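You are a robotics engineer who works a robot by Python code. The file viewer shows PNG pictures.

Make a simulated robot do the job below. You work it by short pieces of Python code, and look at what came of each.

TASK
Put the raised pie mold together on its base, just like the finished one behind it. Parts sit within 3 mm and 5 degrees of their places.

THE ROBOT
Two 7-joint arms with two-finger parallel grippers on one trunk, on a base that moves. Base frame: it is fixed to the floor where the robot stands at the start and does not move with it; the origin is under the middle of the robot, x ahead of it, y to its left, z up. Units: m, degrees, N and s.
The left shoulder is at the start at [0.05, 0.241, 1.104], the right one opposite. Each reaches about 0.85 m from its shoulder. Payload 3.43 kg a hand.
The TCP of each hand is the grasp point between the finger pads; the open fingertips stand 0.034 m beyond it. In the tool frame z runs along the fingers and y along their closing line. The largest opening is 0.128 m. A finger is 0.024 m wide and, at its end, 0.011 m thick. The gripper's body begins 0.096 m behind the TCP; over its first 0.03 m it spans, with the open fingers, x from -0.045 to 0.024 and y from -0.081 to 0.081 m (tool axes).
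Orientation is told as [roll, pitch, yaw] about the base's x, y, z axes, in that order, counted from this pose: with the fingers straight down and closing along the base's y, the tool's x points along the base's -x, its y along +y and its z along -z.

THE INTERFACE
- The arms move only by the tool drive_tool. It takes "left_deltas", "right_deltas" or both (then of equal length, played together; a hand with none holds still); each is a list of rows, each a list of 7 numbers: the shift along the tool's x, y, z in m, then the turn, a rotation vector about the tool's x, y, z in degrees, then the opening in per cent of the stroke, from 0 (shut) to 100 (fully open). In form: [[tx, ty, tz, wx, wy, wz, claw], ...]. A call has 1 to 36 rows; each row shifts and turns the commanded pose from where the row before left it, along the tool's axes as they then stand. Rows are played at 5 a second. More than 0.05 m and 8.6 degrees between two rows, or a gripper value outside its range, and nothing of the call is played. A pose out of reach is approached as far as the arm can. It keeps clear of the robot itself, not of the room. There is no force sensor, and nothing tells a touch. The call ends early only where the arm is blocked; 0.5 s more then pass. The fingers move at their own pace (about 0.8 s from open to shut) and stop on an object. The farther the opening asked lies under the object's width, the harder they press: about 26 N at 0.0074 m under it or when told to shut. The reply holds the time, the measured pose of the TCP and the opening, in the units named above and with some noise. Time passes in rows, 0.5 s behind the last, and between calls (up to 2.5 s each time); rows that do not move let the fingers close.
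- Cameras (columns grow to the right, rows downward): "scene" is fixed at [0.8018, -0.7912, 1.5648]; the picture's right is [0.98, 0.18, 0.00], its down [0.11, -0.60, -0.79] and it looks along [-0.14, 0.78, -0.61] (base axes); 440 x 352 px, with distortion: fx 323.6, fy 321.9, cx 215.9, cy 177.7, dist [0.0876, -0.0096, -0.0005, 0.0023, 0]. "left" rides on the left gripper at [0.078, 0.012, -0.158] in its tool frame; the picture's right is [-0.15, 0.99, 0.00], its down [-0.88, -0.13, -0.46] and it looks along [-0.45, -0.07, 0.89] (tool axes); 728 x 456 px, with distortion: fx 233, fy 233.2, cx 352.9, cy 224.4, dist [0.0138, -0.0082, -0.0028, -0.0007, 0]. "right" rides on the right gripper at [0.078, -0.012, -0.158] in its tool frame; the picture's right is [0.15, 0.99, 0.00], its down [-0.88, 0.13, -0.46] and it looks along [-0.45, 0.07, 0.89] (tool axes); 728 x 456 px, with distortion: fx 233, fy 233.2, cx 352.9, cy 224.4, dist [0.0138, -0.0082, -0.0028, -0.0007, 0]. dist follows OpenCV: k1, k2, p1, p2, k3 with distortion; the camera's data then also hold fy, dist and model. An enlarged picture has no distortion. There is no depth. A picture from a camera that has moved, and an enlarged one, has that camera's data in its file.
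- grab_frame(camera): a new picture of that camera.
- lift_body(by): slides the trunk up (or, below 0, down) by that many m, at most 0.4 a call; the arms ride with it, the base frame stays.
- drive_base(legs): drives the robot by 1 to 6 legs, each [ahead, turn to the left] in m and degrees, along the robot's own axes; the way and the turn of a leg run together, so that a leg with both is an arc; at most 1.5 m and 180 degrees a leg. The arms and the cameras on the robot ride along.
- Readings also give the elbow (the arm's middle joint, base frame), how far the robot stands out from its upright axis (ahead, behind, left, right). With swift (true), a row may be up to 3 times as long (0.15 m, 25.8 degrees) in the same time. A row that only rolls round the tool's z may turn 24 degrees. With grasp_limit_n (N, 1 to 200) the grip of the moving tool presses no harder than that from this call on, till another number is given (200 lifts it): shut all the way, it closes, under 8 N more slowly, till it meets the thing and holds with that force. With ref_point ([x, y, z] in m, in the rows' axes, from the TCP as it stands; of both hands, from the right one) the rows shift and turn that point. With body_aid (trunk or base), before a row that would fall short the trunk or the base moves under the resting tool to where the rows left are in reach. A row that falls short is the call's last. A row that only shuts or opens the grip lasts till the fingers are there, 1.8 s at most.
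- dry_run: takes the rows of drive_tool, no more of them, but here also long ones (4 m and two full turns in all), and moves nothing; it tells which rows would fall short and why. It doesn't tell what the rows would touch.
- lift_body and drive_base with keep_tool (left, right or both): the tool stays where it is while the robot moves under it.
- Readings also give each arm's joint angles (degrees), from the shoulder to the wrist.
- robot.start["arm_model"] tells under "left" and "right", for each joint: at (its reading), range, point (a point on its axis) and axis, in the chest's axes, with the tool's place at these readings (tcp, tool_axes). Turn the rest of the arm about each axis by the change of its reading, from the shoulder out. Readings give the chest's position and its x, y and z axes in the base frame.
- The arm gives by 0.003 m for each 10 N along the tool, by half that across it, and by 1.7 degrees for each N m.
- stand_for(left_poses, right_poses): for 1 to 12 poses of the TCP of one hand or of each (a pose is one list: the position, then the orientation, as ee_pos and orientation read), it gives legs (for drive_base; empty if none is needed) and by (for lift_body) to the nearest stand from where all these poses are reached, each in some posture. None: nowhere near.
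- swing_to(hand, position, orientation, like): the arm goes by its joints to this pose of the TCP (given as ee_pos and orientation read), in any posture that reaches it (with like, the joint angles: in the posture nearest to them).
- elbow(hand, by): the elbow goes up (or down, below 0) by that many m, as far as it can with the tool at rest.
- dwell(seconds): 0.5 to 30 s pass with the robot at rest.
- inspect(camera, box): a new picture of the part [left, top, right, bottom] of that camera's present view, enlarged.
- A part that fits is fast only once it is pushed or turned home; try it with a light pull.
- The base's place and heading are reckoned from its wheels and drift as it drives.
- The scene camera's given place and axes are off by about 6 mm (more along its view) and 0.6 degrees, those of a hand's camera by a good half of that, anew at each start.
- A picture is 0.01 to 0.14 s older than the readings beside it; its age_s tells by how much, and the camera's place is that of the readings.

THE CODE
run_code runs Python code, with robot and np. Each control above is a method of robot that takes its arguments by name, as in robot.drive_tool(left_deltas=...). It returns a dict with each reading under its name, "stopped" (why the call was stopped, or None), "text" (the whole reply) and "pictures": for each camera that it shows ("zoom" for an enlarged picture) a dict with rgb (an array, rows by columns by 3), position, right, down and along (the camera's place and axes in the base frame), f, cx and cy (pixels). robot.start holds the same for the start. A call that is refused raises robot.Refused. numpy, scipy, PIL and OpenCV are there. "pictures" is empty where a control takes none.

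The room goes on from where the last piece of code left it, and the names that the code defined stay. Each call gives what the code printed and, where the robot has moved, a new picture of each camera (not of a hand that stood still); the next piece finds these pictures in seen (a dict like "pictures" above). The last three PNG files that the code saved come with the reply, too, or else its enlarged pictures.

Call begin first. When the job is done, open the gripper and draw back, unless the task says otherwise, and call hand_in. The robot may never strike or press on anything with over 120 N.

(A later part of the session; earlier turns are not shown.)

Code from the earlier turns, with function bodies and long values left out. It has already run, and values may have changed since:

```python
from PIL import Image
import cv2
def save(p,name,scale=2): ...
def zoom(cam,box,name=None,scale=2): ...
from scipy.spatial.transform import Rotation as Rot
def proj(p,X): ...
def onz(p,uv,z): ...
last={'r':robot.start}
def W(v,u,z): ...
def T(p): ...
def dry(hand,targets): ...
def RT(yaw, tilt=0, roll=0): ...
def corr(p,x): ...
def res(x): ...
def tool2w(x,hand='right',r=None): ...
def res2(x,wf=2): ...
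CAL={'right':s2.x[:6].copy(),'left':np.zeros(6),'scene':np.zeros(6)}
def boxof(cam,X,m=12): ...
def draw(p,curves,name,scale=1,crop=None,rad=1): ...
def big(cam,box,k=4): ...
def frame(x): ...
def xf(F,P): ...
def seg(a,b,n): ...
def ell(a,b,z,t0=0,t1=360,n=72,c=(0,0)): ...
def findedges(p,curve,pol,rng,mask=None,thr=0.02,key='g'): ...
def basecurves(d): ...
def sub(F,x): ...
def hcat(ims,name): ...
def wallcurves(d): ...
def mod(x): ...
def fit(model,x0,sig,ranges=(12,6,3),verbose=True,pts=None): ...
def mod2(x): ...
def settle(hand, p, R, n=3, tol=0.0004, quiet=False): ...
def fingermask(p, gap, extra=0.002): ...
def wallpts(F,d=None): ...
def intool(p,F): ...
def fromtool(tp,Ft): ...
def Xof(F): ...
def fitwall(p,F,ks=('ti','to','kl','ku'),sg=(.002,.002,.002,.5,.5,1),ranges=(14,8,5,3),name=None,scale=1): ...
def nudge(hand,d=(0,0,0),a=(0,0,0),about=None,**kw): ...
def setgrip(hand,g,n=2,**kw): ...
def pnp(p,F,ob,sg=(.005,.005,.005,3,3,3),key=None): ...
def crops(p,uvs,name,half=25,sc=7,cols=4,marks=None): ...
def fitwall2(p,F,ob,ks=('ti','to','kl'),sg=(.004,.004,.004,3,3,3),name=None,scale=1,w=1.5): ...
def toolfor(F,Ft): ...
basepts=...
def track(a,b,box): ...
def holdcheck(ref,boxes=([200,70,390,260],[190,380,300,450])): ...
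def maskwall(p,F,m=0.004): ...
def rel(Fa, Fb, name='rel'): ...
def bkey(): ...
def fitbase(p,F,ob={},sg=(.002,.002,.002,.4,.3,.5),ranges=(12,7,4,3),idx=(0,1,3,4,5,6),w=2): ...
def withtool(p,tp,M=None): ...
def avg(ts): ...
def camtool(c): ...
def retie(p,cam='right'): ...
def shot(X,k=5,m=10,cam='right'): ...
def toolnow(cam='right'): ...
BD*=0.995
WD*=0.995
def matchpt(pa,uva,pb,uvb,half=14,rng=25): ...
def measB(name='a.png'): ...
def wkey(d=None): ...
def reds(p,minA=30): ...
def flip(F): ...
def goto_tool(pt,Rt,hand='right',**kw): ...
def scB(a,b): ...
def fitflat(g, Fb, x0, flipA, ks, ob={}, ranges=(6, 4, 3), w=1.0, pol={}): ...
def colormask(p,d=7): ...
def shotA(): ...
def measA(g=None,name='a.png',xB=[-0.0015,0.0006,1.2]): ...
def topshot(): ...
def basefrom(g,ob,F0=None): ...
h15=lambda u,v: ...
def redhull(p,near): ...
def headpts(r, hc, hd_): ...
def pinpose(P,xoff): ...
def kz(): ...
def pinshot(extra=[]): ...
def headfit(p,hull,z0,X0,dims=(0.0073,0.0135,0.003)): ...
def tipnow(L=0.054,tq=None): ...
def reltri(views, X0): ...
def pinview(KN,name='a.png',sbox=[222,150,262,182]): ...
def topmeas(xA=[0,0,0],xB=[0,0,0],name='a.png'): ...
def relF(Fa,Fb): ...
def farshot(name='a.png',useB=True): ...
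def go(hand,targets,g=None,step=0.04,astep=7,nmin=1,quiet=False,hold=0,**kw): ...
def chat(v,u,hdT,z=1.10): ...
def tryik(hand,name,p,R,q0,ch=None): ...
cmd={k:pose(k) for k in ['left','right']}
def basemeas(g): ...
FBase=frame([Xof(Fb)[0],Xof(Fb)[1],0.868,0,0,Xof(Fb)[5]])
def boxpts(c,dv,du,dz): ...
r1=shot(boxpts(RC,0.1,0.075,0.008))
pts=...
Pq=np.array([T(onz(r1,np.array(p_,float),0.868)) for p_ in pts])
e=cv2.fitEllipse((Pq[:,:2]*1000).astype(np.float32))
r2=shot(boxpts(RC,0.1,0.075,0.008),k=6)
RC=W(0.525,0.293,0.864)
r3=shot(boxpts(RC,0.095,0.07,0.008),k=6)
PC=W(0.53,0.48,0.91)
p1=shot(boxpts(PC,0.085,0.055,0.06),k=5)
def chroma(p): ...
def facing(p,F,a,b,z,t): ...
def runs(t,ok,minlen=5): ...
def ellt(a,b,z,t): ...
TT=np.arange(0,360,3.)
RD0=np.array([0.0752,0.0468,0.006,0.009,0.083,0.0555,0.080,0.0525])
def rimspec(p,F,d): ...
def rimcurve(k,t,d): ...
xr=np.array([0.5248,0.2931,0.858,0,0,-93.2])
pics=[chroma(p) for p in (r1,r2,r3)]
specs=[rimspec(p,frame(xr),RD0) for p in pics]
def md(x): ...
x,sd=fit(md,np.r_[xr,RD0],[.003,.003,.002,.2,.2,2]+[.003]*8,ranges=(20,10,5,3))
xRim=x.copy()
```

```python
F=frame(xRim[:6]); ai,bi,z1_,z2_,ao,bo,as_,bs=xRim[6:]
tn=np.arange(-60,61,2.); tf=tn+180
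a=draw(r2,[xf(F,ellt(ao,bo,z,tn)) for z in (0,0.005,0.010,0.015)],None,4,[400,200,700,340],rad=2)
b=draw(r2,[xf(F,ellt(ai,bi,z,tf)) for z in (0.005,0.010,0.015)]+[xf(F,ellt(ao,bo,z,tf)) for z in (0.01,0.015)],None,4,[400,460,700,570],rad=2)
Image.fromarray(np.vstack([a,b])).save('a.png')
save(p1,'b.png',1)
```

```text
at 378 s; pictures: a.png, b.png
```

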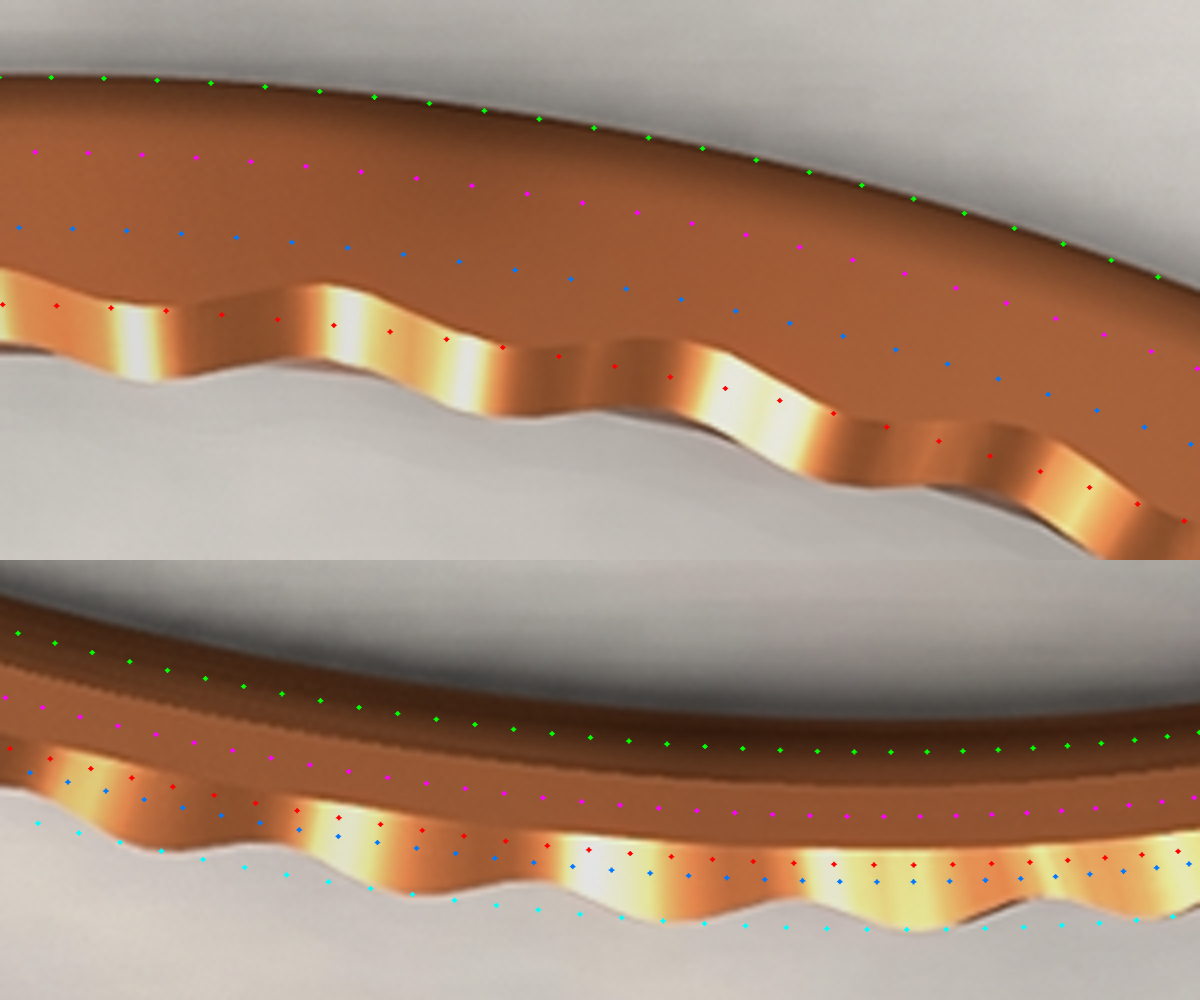

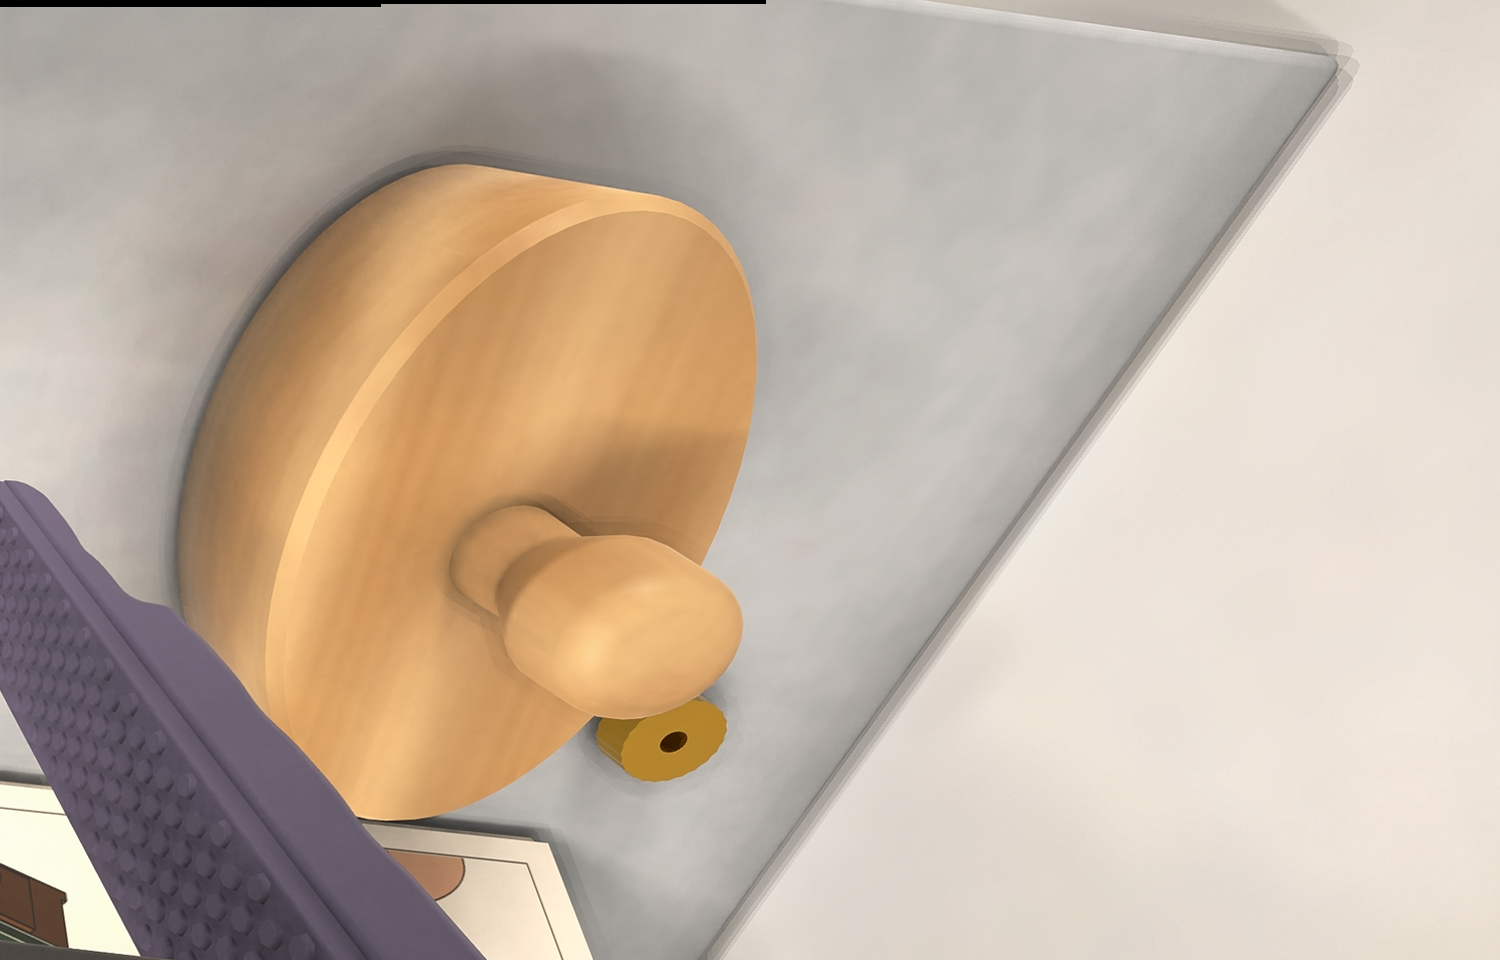

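```python
RD=xRim[6:].copy(); RD[2]=0.008; RD[3]=0.012
fr=corr(seen['right'],CAL['right']) if 'right' in seen else None
fr=corr(robot.grab_frame(camera='right')['pictures']['right'],CAL['right'])
print('crank knob',T(onz(fr,np.array([265.,232]),0.89)),'hub',T(onz(fr,np.array([197.,188]),0.87)))
def rimpts(F): return xf(F,np.r_[ell(0.083,0.056,0,n=24),ell(0.083,0.056,0.015,n=24)])
def rimspec(p,F,d):
    ai,bi,z1,z2,ao,bo,as_,bs=d; sp=[]
    f=facing(p,F,ai,bi,z1,TT); fo=facing(p,F,ao,bo,0,TT)
    for t in runs(TT,(f>=0.0)&(f<0.5)): sp.append(('it',t,-1))
    for t in runs(TT,(f<0.0)&(f>-0.52)): sp.append(('ib',t,-1))
    for t in runs(TT,(fo>0.05)): sp.append(('ob',t,1))
    for t in runs(TT,(f<-0.8)): sp.append(('sb',t,-1))
    return sp
def fitrim(g,F0,sig,name='a.png',ranges=(16,8,5,3)):
    p=chroma(g); sp=rimspec(p,F0,RD)
    md=lambda x:[(p,xf(sub(F0,x),rimcurve(k,t,RD)),pol) for k,t,pol in sp]
    x,sd=fit(md,np.zeros(6),sig,ranges); F=sub(F0,x)
    print('rim',Xof(F),'sd',(sd*[1e3,1e3,1e3,1,1,1]).round(2))
    if name: draw(g,[xf(F,rimcurve(k,t,RD)) for k,t,pol in sp],name)
    return F
FR=frame([0.5258,0.2922,0.859,0,0,-91.0])
goto_tool(W(0.5258,0.2922,0.918),RT(-1.0,0),step=0.01)
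r4=shot(rimpts(FR),k=5); FR4=fitrim(r4,FR,[.002,.002,.002,.3,.3,1])
print(T(r4['tool'][0]),T(intool(r4,FR4)[0]@r4['tool'][1].T))
```

```text
crank knob [0.5864 0.1961 0.89  ] hub [0.5472 0.1149 0.87  ]
right T [0.5264 0.2912 0.9178] err mm [ 0.2 -1.1  1.2] deg [ 0.1  -0.24 -0.11] gap 0.1279 q [102.8, 14.8, -98.6, 82.3, 102.6, -86.7, 115.3] elb [0.6329 0.0128 1.1649] chz 1.1033
med abs px [(15, 0.15), (41, 0.24), (38, 0.36)]
rim [  0.526    0.2922   0.8579  -0.1856   0.0101 -91.136 ] sd [0.07 0.05 0.21 0.3  0.23 0.15]
[0.5268 0.292  0.9176] [-0.0007  0.0002 -0.0597]
at 379 s; pictures: scene, right, a.png
```

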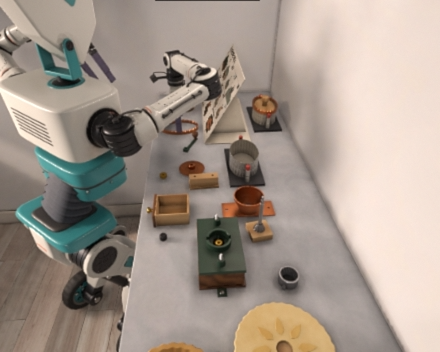

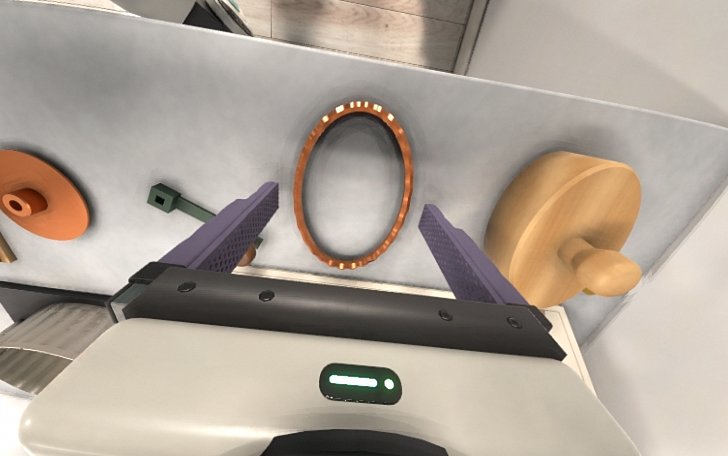

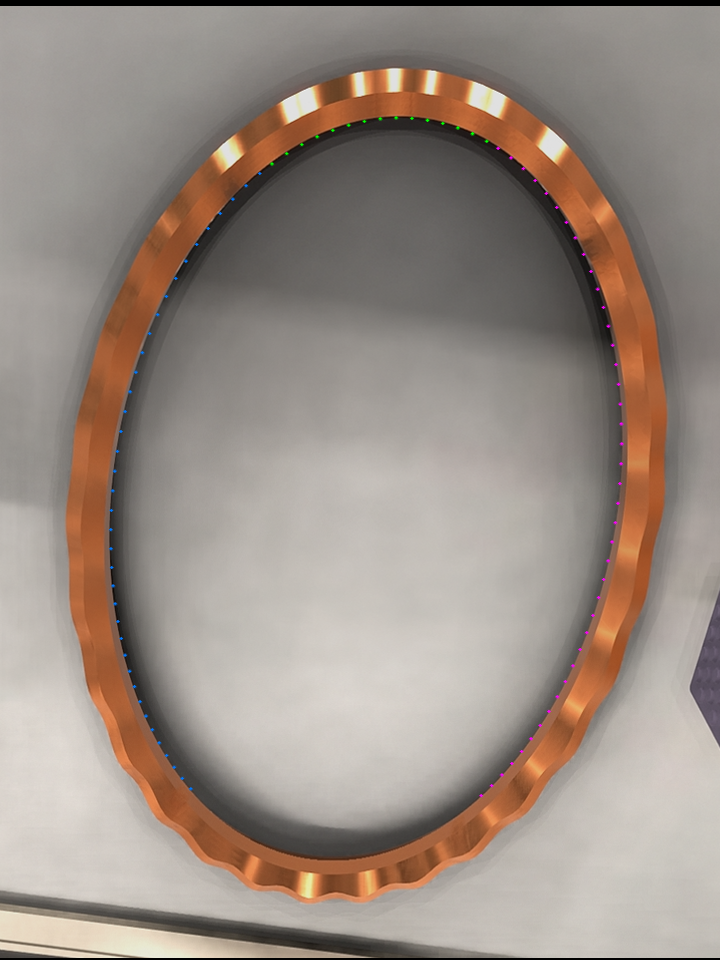

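```python
goto_tool(W(0.5260,0.2922,0.8935),RT(-1.1,0),step=0.004)
print(T(toolnow()[0]))
p2=shot(boxpts(PC,0.085,0.055,0.06),k=4)
setgrip('right',90,2)
setgrip('right',0,5,grasp_limit_n=24)
r5=shot(rimpts(FR4),k=5); FR5=fitrim(r5,FR4,[.002,.002,.002,.3,.3,1],None)
It5=intool(r5,FR5); print(It5[0])
nudge('right',(0,0,0.007),step=0.002,hold=2)
r6=shot(rimpts(fromtool(toolnow(),It5)),k=5); FR6=fitrim(r6,fromtool(r6['tool'],It5),[.002,.002,.003,1,1,1],None)
It6=intool(r6,FR6); print(It6[0])
hcat([r5['rgb'],r6['rgb']],'a.png')
zoom('scene',[155,108,205,148],'b.png')
```

```text
right T [0.5251 0.2915 0.8941] err mm [-0.5 -1.   1.5] deg [-0.03 -0.02 -0.13] gap 0.1279 q [100.3, 14.9, -99.4, 82.8, 100.9, -84.6, 115.7] elb [0.6318 0.0138 1.1531] chz 1.1033
[0.5248 0.2924 0.8948]
gap 0.1149 [0.5251 0.2916 0.894 ] None
gap 0.11 [0.5252 0.2916 0.894 ] None
med abs px [(16, 0.12), (38, 0.13), (35, 0.38), (1, 1.82)]
rim [  0.5265   0.2924   0.859   -0.1809   0.0031 -91.1089] sd [0.07 0.05 0.17 0.3  0.22 0.16]
[-0.0017  0.      0.0357]
right T [0.5256 0.2924 0.9025] err mm [ 0.1 -0.1  2.9] deg [-0.03 -0.02 -0.13] gap 0.11 q [100.9, 15.0, -98.9, 82.6, 101.4, -85.4, 115.5] elb [0.6349 0.0116 1.1566] chz 1.1033
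med abs px [(17, 0.15), (37, 0.36), (34, 1.05), (4, 0.05)]
rim [  0.5266   0.2928   0.8675  -0.47    -0.0888 -91.1569] sd [0.07 0.08 0.28 0.84 0.23 0.32]
[-0.0014 -0.0001  0.0346]
at 385 s; pictures: scene, right, a.png, b.png
```

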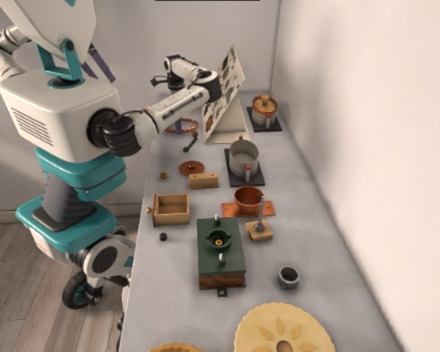

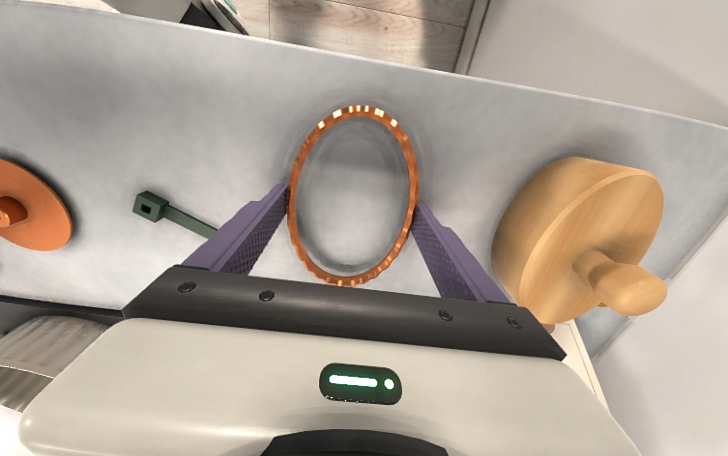

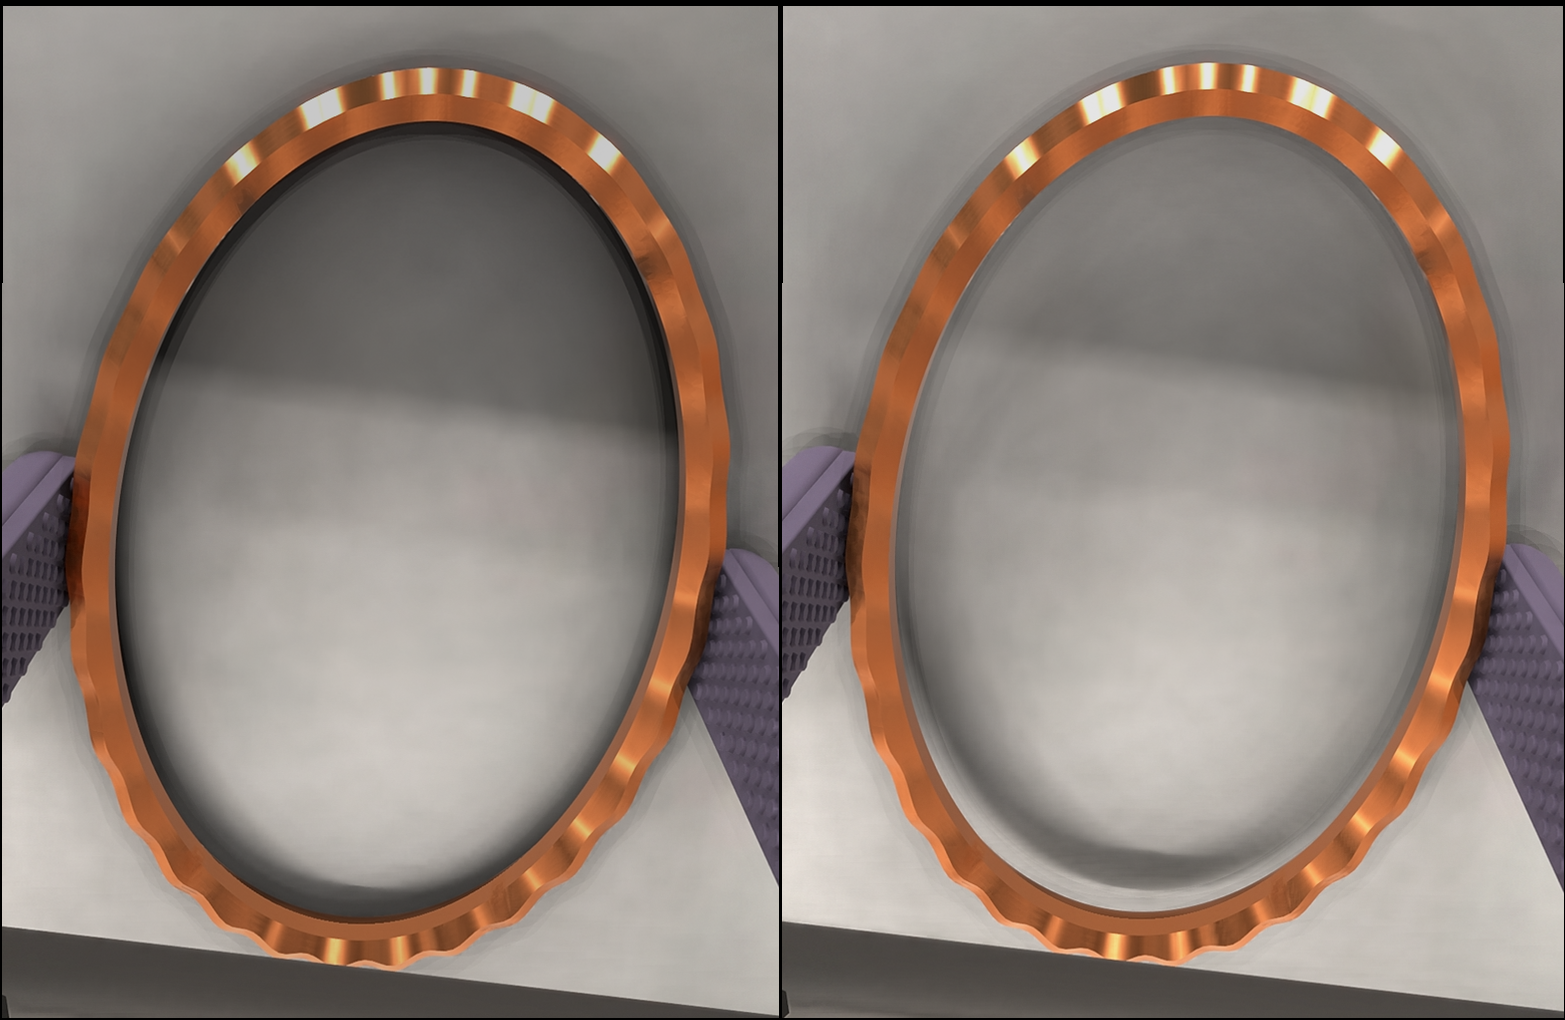

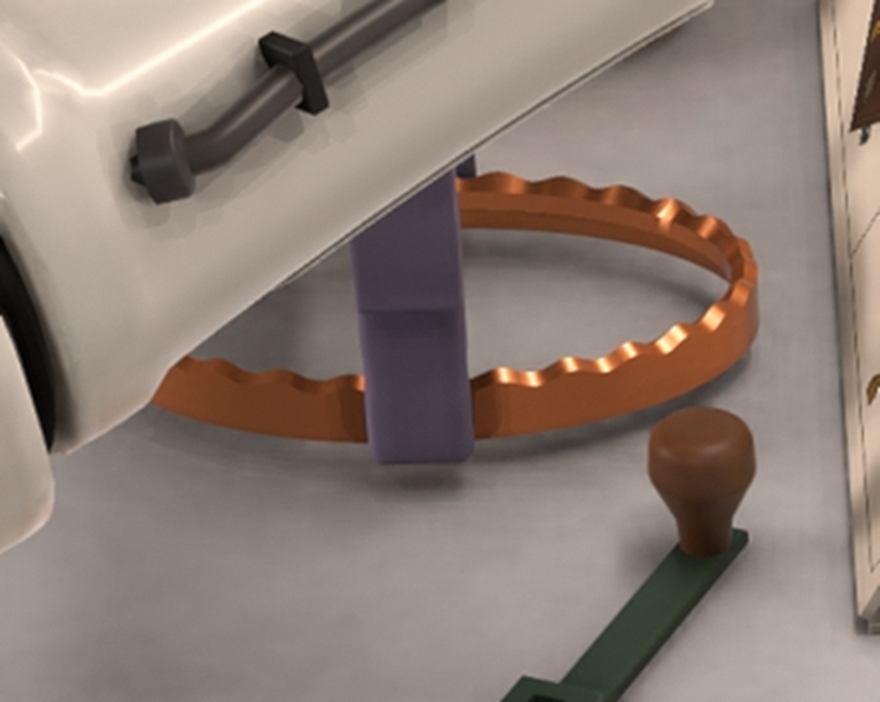

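```python
def rz(): return zoom('right',[270,95,440,290])
rz0=rz(); print(rz0['rgb'].shape)
def rimslip():
    z=rz(); H,Wd=z['rgb'].shape[:2]
    a=chroma(rz0)['g']; b=chroma(z)['g']; out=[]
    for box in [(0.3,0.02,0.75,0.2),(0.22,0.8,0.65,0.97),(0.06,0.3,0.25,0.55),(0.75,0.3,0.93,0.55)]:
        x0,y0,x1,y1=int(box[0]*Wd),int(box[1]*H),int(box[2]*Wd),int(box[3]*H)
        ea=lambda g:np.hypot(cv2.Sobel(g,-1,1,0),cv2.Sobel(g,-1,0,1)).astype(np.float32)
        m=cv2.matchTemplate(np.pad(ea(b),12,mode='edge')[y0:y1+24,x0:x1+24],ea(a)[y0:y1,x0:x1],cv2.TM_CCOEFF_NORMED); j,i=np.unravel_index(m.argmax(),m.shape); out.append((int(i-12),int(j-12),round(float(m.max()),2)))
    print('slip px',out,'gap',last['r']['right_finger_gap']); return z
goto_tool(W(0.526,0.292,0.94),RT(-1.1,0),step=0.005)
rimslip()
goto_tool(W(0.526,0.26,0.95),RT(88.7,0),step=0.005,astep=3.5)
z=rimslip(); hcat([rz0['rgb'],z['rgb']],'a.png')
```

```text
(453, 728, 3)
right T [0.5273 0.2911 0.9394] err mm [ 1.2 -0.5  2. ] deg [ 0.01  0.19 -0.26] gap 0.11 q [105.2, 14.8, -97.8, 81.2, 105.3, -88.5, 114.4] elb [0.6279 0.0069 1.1774] chz 1.0992
slip px [(0, 0, 0.97), (0, 0, 0.83), (0, 0, 0.95), (12, 9, 0.07)] gap 0.11
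right T [0.5249 0.2609 0.9494] err mm [-0.6  1.1  1.6] deg [ 0.26 -0.14  0.06] gap 0.11 q [102.1, 20.5, -90.6, 90.2, 101.0, -93.3, 28.9] elb [ 0.648  -0.0159  1.1615] chz 1.0993
slip px [(0, 0, 0.7), (0, 0, 0.89), (2, 0, 0.01), (-12, -12, 0.02)] gap 0.11
at 393 s; pictures: scene, right, a.png
```

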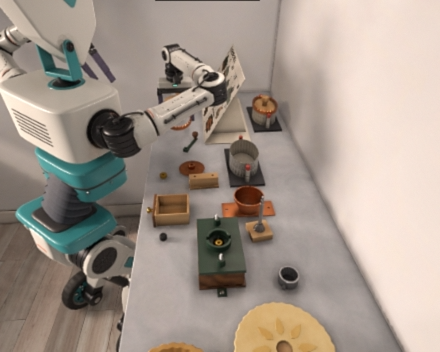

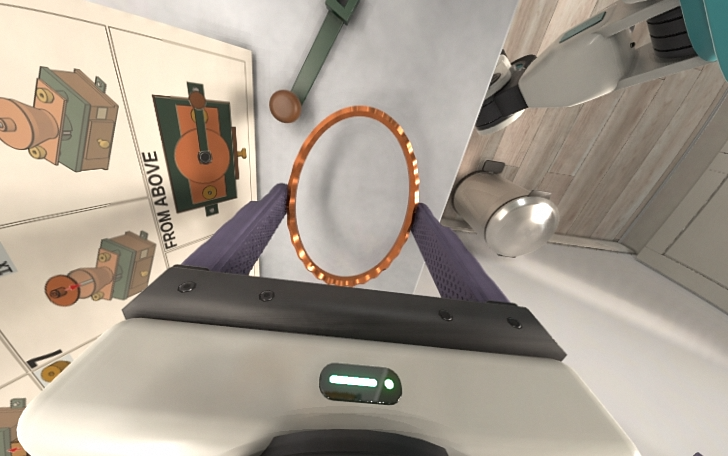

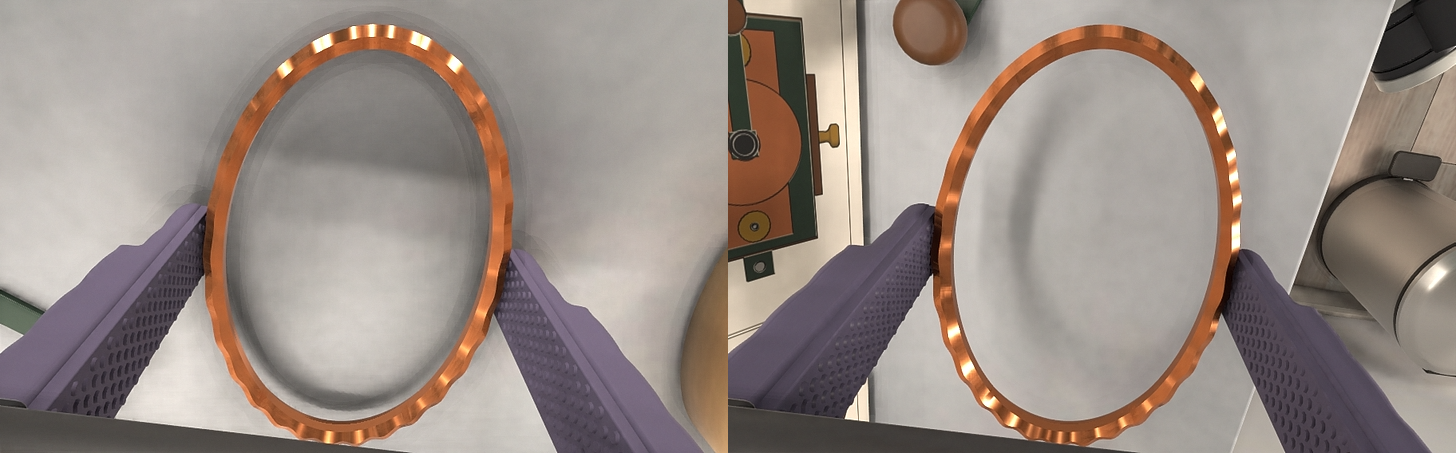

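```python
off=cmd['right'][0]-toolnow()[0]; Rc=cmd['right'][1]
tg=[(W(0.53,0.13,0.965)+off,Rc),(W(0.62,0.02,0.985)+off,Rc)]
dry('right',tg+[(W(0.758,-0.015,0.985)+off,Rc),(W(0.758,-0.015,0.955)+off,Rc)])
go('right',tg,step=0.006)
z=rimslip(); hcat([rz0['rgb'],z['rgb']],'a.png')
```

```text
every row is in reach
right T [0.6203 0.0206 0.9824] err mm [ 0.5  1.5 -0.9] deg [ 0.26 -0.24 -0.04] gap 0.11 q [105.7, 68.6, -83.9, 124.0, 106.4, -103.3, 16.8] elb [ 0.6818 -0.2644  1.1409] chz 1.104
slip px [(-1, 0, 0.58), (0, 0, 0.93), (0, -1, 0.41), (-5, -12, 0.06)] gap 0.11
at 403 s; pictures: scene, right, a.png
```

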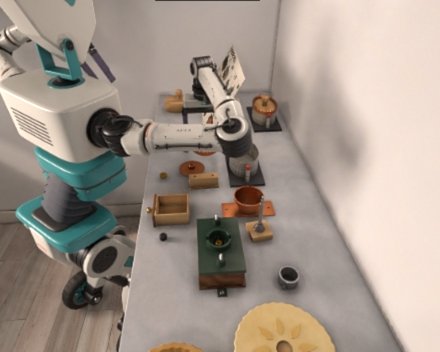

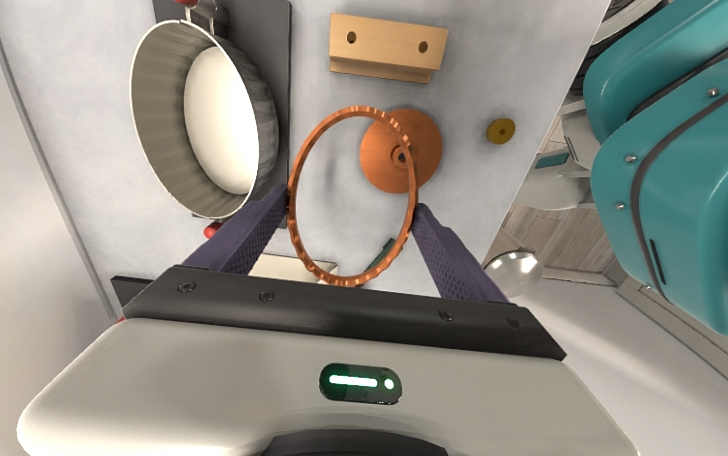

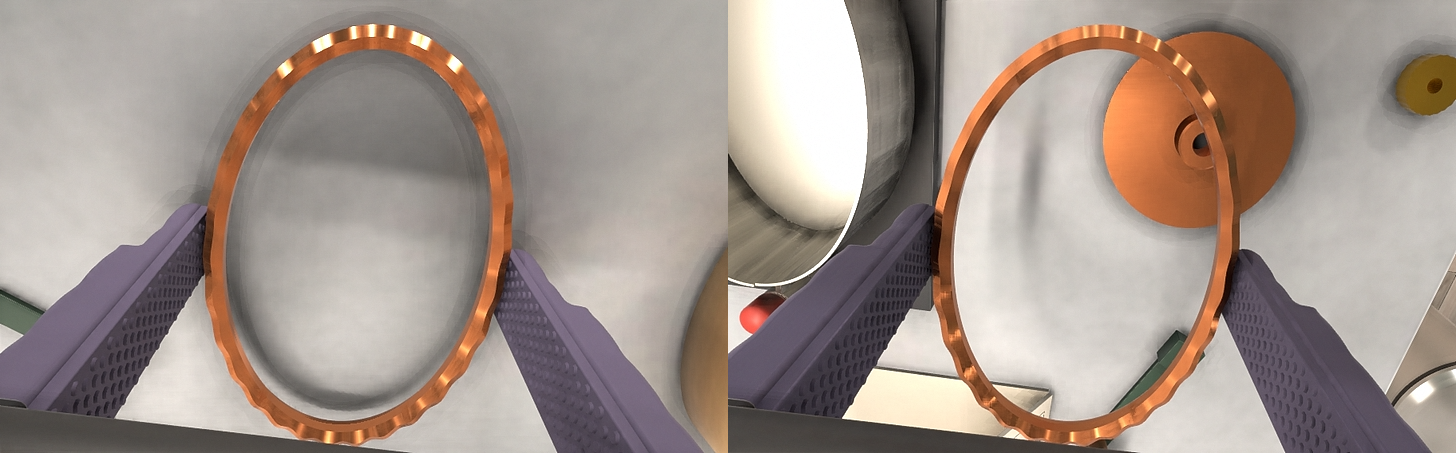

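```python
ItR=(np.array([-0.0015,0,0.0352]),It5[1])
def rimtarget(Fb,z): return (xf(Fb,[0,0,z]),Fb[1])
pt,Rt=toolfor(rimtarget(FBase,0.0627+0.019),ItR); print(T(pt))
goto_tool(pt,Rt,step=0.005)
z=rimslip()
g=shot(np.r_[rimpts(fromtool(toolnow(),ItR)),basepts(FBase)],k=5); g['mask']=colormask(g)
FRn=fitrim(g,fromtool(g['tool'],ItR),[.001,.001,.001,.5,.5,.7],None,ranges=(8,5,3))
print(intool(g,FRn)[0])
cw=wallcurves(WD)
draw(g,[np.concatenate([xf(FBase,c) for c,_ in basecurves(BD)[:4]]),xf(FBase,ell(WD[0],WD[1],WD[3]))],'a.png',1)
zoom('scene',[215,130,275,190],'b.png')
```

```text
[ 0.7578 -0.0167  0.9849]
right T [ 0.7585 -0.0174  0.9851] err mm [ 1.3  0.7 -0.7] deg [ 0.15 -0.07  0.19] gap 0.11 q [105.1, 73.9, -86.8, 101.0, 97.7, -106.6, -12.6] elb [ 0.6717 -0.2909  1.1325] chz 1.1039
slip px [(0, -1, 0.69), (0, 0, 0.86), (1, 1, 0.88), (-2, -5, 0.04)] gap 0.11
med abs px [(16, 0.39), (38, 0.21), (34, 0.21), (7, 0.74)]
rim [ 0.7591 -0.0162  0.9504 -0.0765  0.0425 -1.1397] sd [0.05 0.07 0.18 0.21 0.48 0.19]
[-0.0014 -0.0001  0.0345]
at 409 s; pictures: scene, right, a.png, b.png
```

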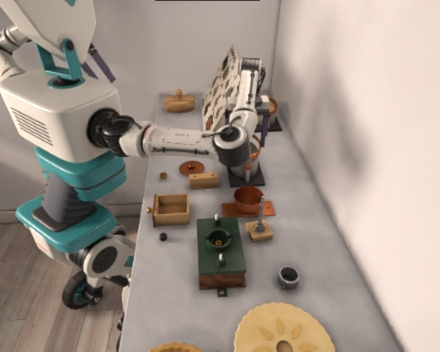

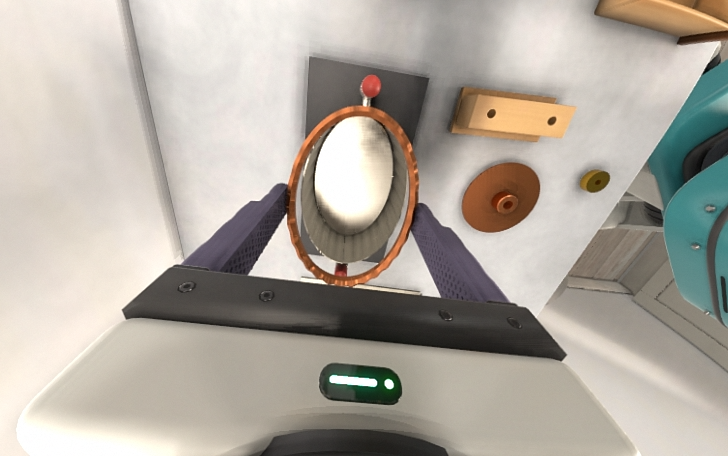

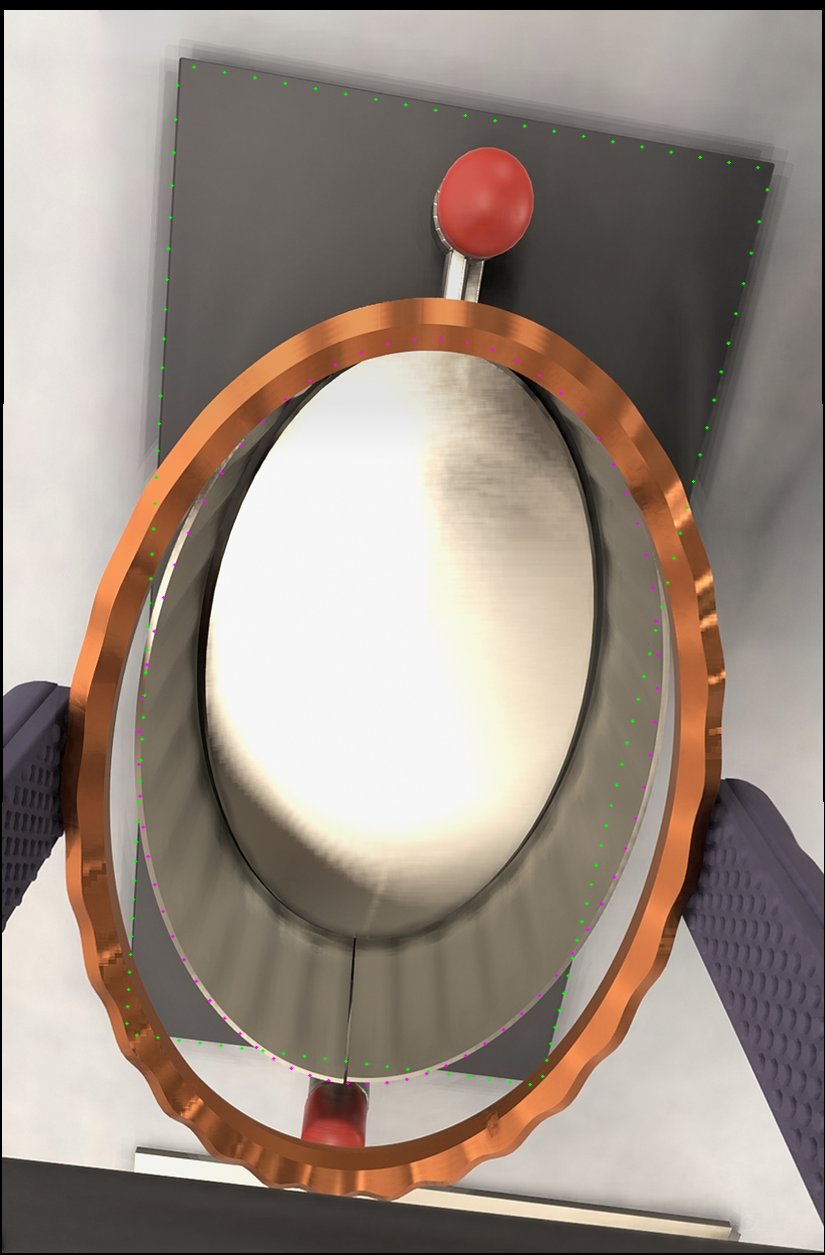

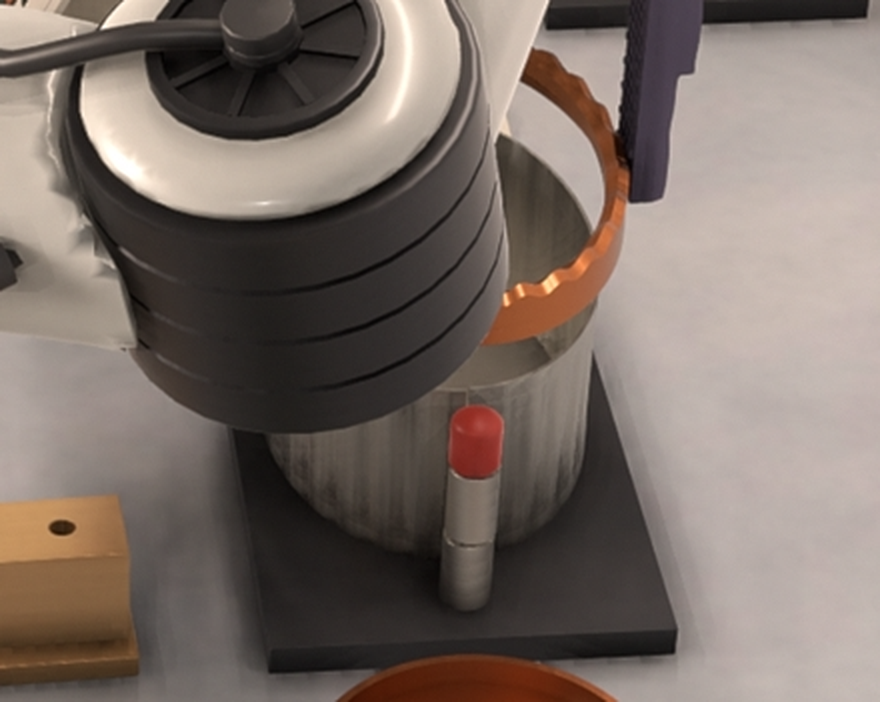

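```python
def rimmask(g,F,d=5):
    m=np.zeros(g['rgb'].shape[:2],np.uint8)
    t=np.arange(0,361,6.)
    for i in range(len(t)-1):
        P_=np.concatenate([ellt(a,b,z,t[i:i+2]) for a,b,z in [(RD[0],RD[1],0.008),(RD[0],RD[1],0.012),(RD[4],RD[5],0),(RD[4],RD[5],0.015),(RD[6],RD[7],0)]])
        cv2.fillConvexPoly(m,cv2.convexHull(proj(g,xf(F,P_)).astype(np.float32)).astype(np.int32),1)
    return cv2.dilate(m,np.ones((2*d+1,2*d+1)))
def wallhull(g,Fb,d=5):
    m=np.zeros(g['rgb'].shape[:2],np.uint8)
    P_=np.r_[ell(WD[0]+WD[2],WD[1]+WD[2],WD[3]),ell(WD[0]+WD[2],WD[1]+WD[2],0)]
    cv2.fillConvexPoly(m,cv2.convexHull(proj(g,xf(Fb,P_)).astype(np.float32)).astype(np.int32),1)
    for s_ in (-1,1):
        P_=np.r_[ell(.008,.008,0,c=(0,s_*.095)),ell(.008,.008,0.066,c=(0,s_*.095))]
        cv2.fillConvexPoly(m,cv2.convexHull(proj(g,xf(Fb,P_)).astype(np.float32)).astype(np.int32),1)
    return cv2.dilate(m,np.ones((2*d+1,2*d+1)))
def fitmold(g,F0,extra,name='a.png',ranges=(8,5,3),walls=True,curves=[]):
    gb=dict(g); gb['mask']=g['mask']*(1-extra)*(1-wallhull(g,F0)); gw=dict(g); gw['mask']=g['mask']*(1-extra)
    bc=[c for c,_ in basecurves(BD)[:4]]; bc=[seg(c[0],c[-1],60) for c in bc]
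    # the -v wall lies 0.5 mm toward -u, the +v wall 0.2 mm toward +u
    wc=[(ell(WD[0]+o,WD[1]+o,WD[3]-0.0003,t0,t1,70,c=(0,du)),pol) for o,pol in ((0,-1),(WD[2],1)) for t0,t1,du in ((-87,87,0.0002),(93,267,-0.0005))] if walls else []
    md=lambda x:[(gb,xf(sub(F0,x),c),-1) for c in bc]+[(gw,xf(sub(F0,x),c),pol) for c,pol in wc]
    x,sd=fit(md,np.zeros(6),[.002,.002,.0015,.3,.3,.5],ranges); F=sub(F0,x)
    print('mold',Xof(F),'sd',(sd*[1e3,1e3,1e3,1,1,1]).round(2))
    if name:
        cs=[]
        for p,c,pol in md(x):
            e,nr,ok=findedges(p,c,pol,3,p['mask']); cs.append(c[ok])
        draw(g,[np.concatenate(cs)]+curves,name)
    return F
def rimmeas(g=None,name='a.png'):
    if g is None:
        g=shot(np.r_[rimpts(fromtool(toolnow(),ItR)),basepts(FBase)],k=5); g['mask']=colormask(g)
    FRn=fitrim(g,fromtool(g['tool'],ItR),[.001,.001,.001,.5,.5,.7],None,ranges=(8,5,3))
    print('in tool',intool(g,FRn)[0]*1000)
    Fb=fitmold(g,FBase,rimmask(g,FRn),name)
    p_,R_=relF(FRn,Fb); print('RIM in base',(p_*1000).round(2),Rot.from_matrix(R_).as_euler('xyz',degrees=True).round(2))
    return g,FRn,Fb
g,FRn,Fb=rimmeas(g,'b.png')
p_,R_=relF(FRn,Fb)
nudge('right',(-p_[0],-p_[1]-0.0002,-(p_[2]-0.0627-0.005)),(0,0,-Rot.from_matrix(R_).as_euler('xyz',degrees=True)[2]),step=0.002)
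g,FRn,Fb=rimmeas()
```

```text
med abs px [(16, 0.39), (38, 0.21), (34, 0.21), (7, 0.74)]
rim [ 0.7591 -0.0162  0.9504 -0.0765  0.0425 -1.1397] sd [0.05 0.07 0.18 0.21 0.48 0.19]
in tool [-1.3556 -0.0638 34.4678]
med abs px [(25, 0.12), (16, 0.03), (22, 0.27), (60, 0.04), (46, 0.15), (46, 0.21), (33, 0.23), (34, 0.31)]
mold [ 0.7577 -0.0164  0.8683  0.0513 -0.2475 -1.3754] sd [0.05 0.03 0.07 0.07 0.07 0.03]
RIM in base [ 1.71  0.36 82.09] [-0.13  0.29  0.24]
right T [ 0.7568 -0.019   0.9711] err mm [ 1.3 -0.3 -0.4] deg [ 0.15 -0.07  0.12] gap 0.11 q [103.7, 74.8, -87.2, 102.4, 97.0, -104.9, -11.8] elb [ 0.6696 -0.2916  1.1262] chz 1.1039
med abs px [(16, 1.08), (38, 0.17), (34, 0.74), (9, 0.45)]
rim [ 0.7572 -0.0171  0.9364  0.0613 -0.0379 -1.5633] sd [0.06 0.07 0.22 0.21 0.48 0.21]
in tool [-1.4309 -0.0469 34.6053]
med abs px [(21, 1.66), (1, 1.87), (16, 0.24), (60, 0.07), (21, 0.34), (28, 3.04), (2, 3.01), (30, 0.6)]
mold [ 0.7579 -0.0162  0.8684  0.2759  0.3523 -1.3742] sd [0.08 0.06 0.16 0.25 0.12 0.05]
RIM in base [-1.09 -0.56 68.02] [-0.21 -0.39 -0.19]
at 411 s; pictures: scene, right, b.png, a.png
```

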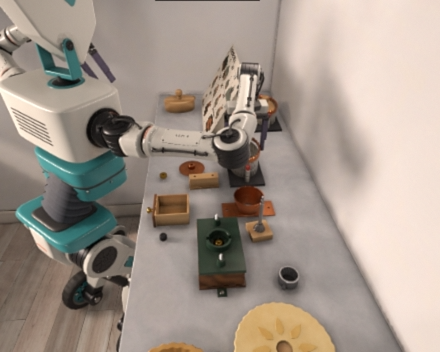

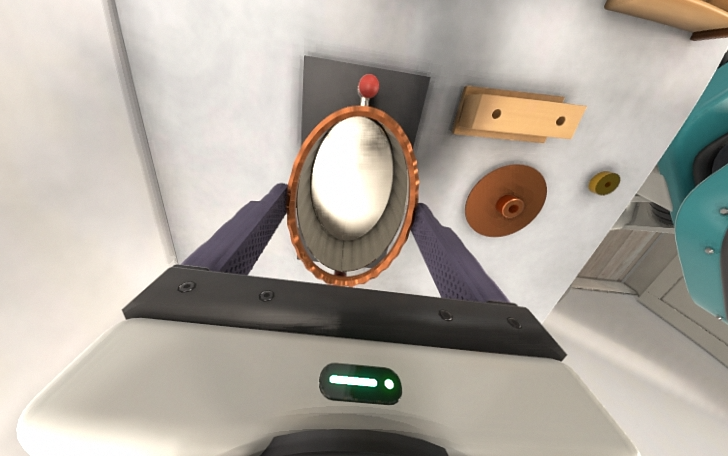

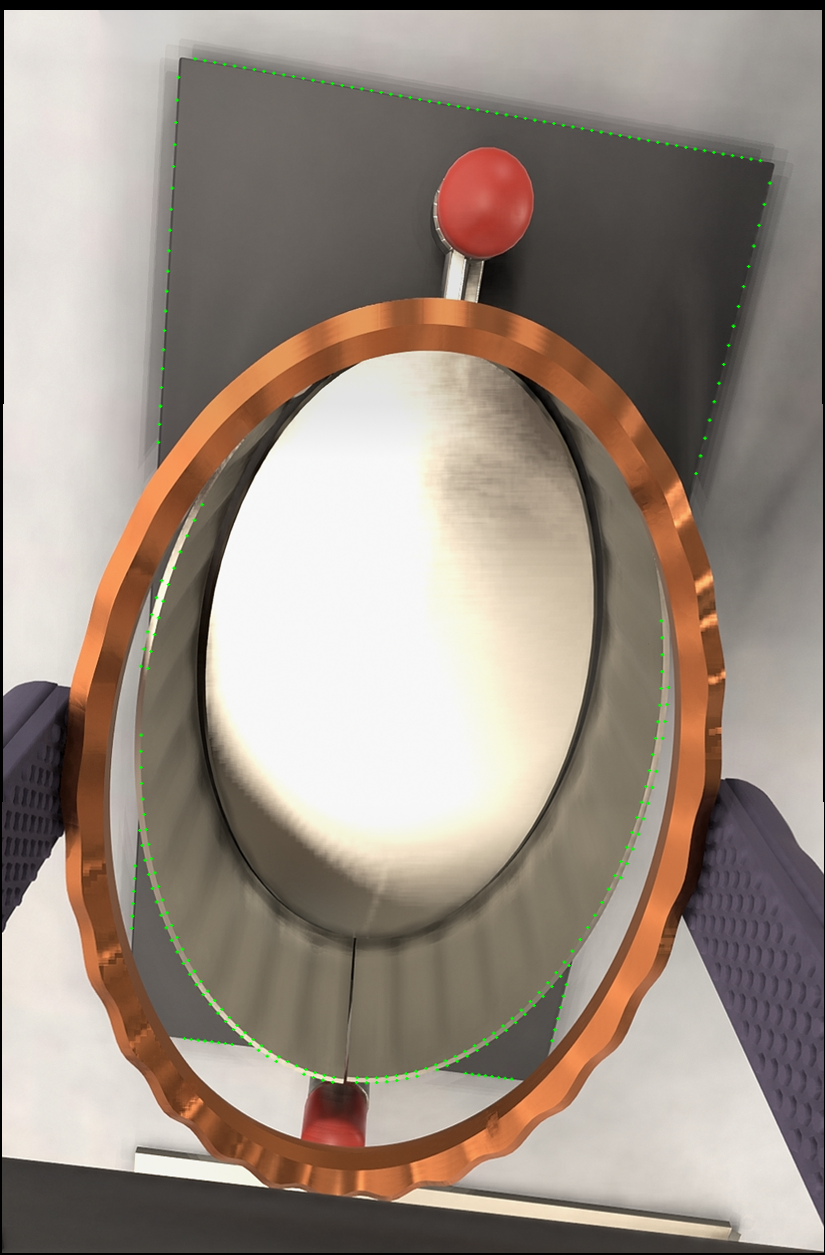

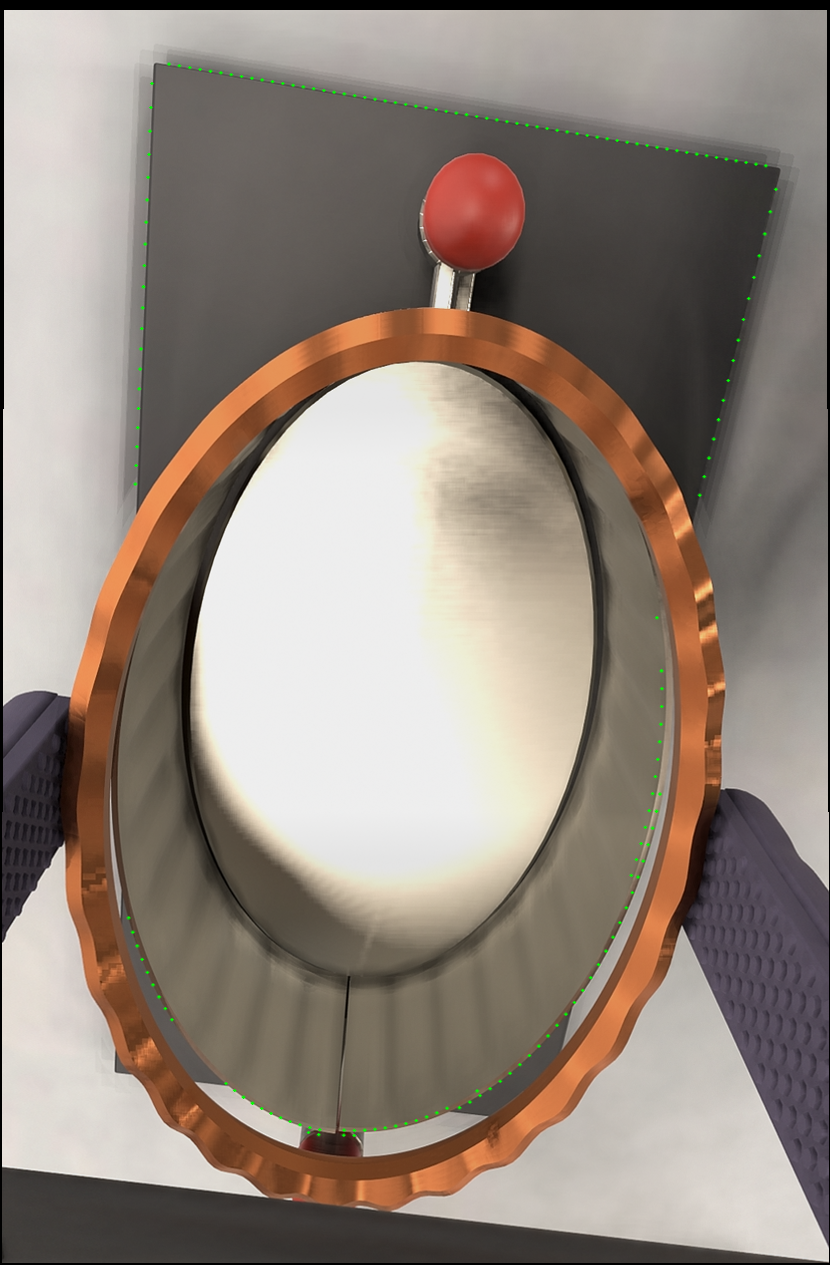

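```python
def fitmold(g,F0,extra,name='a.png',ranges=(8,5,3),walls=True,curves=[],sig=[.002,.002,.0015,.15,.15,.5]):
    gb=dict(g); gb['mask']=g['mask']*(1-extra)*(1-wallhull(g,F0,3)); gw=dict(g); gw['mask']=g['mask']*(1-extra)
    bc=[c for c,_ in basecurves(BD)[:4]]; bc=[seg(c[0]*1.0,c[-1]*1.0,90) for c in bc]
    wc=[(ell(WD[0]+o,WD[1]+o,WD[3]-0.0003,t0,t1,70,c=(0,du)),pol) for o,pol in ((WD[2],0),) for t0,t1,du in ((-87,87,0.0002),(93,267,-0.0005))] if walls else []
    md=lambda x:[(gb,xf(sub(F0,x),c),-1) for c in bc]+[(gw,xf(sub(F0,x),c),pol) for c,pol in wc]
    x,sd=fit(md,np.zeros(6),sig,ranges); F=sub(F0,x)
    print('mold',Xof(F),'sd',(sd*[1e3,1e3,1e3,1,1,1]).round(2))
    if name:
        cs=[]
        for p,c,pol in md(x):
            e,nr,ok=findedges(p,c,pol,3,p['mask']); cs.append(c[ok])
        draw(g,[np.concatenate(cs)]+curves,name)
    return F
FM=frame([0.7577,-0.0162,0.8683,0,-0.15,-1.37])
for wl in (False,True):
    Fb=fitmold(g,FM,rimmask(g,FRn,3),'a.png',walls=wl,ranges=(6,4,3))
    p_,R_=relF(FRn,Fb); print('RIM in base',(p_*1000).round(2),Rot.from_matrix(R_).as_euler('xyz',degrees=True).round(2))
zoom('scene',[226,140,266,172],'b.png')
```

```text
med abs px [(32, 0.12), (6, 0.19), (27, 0.19), (90, 0.05)]
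mold [ 0.7575 -0.0162  0.8674  0.037  -0.1571 -1.283 ] sd [0.08 0.04 0.16 0.09 0.14 0.04]
RIM in base [-0.08 -0.78 68.97] [ 0.02  0.12 -0.28]
med abs px [(32, 0.13), (7, 0.77), (27, 0.21), (90, 0.05), (30, 0.27), (38, 0.25)]
mold [ 0.7575 -0.0163  0.8672  0.0127 -0.1831 -1.277 ] sd [0.05 0.03 0.09 0.11 0.07 0.03]
RIM in base [-0.04 -0.79 69.16] [ 0.05  0.15 -0.29]
at 411 s; pictures: a.png, b.png
```

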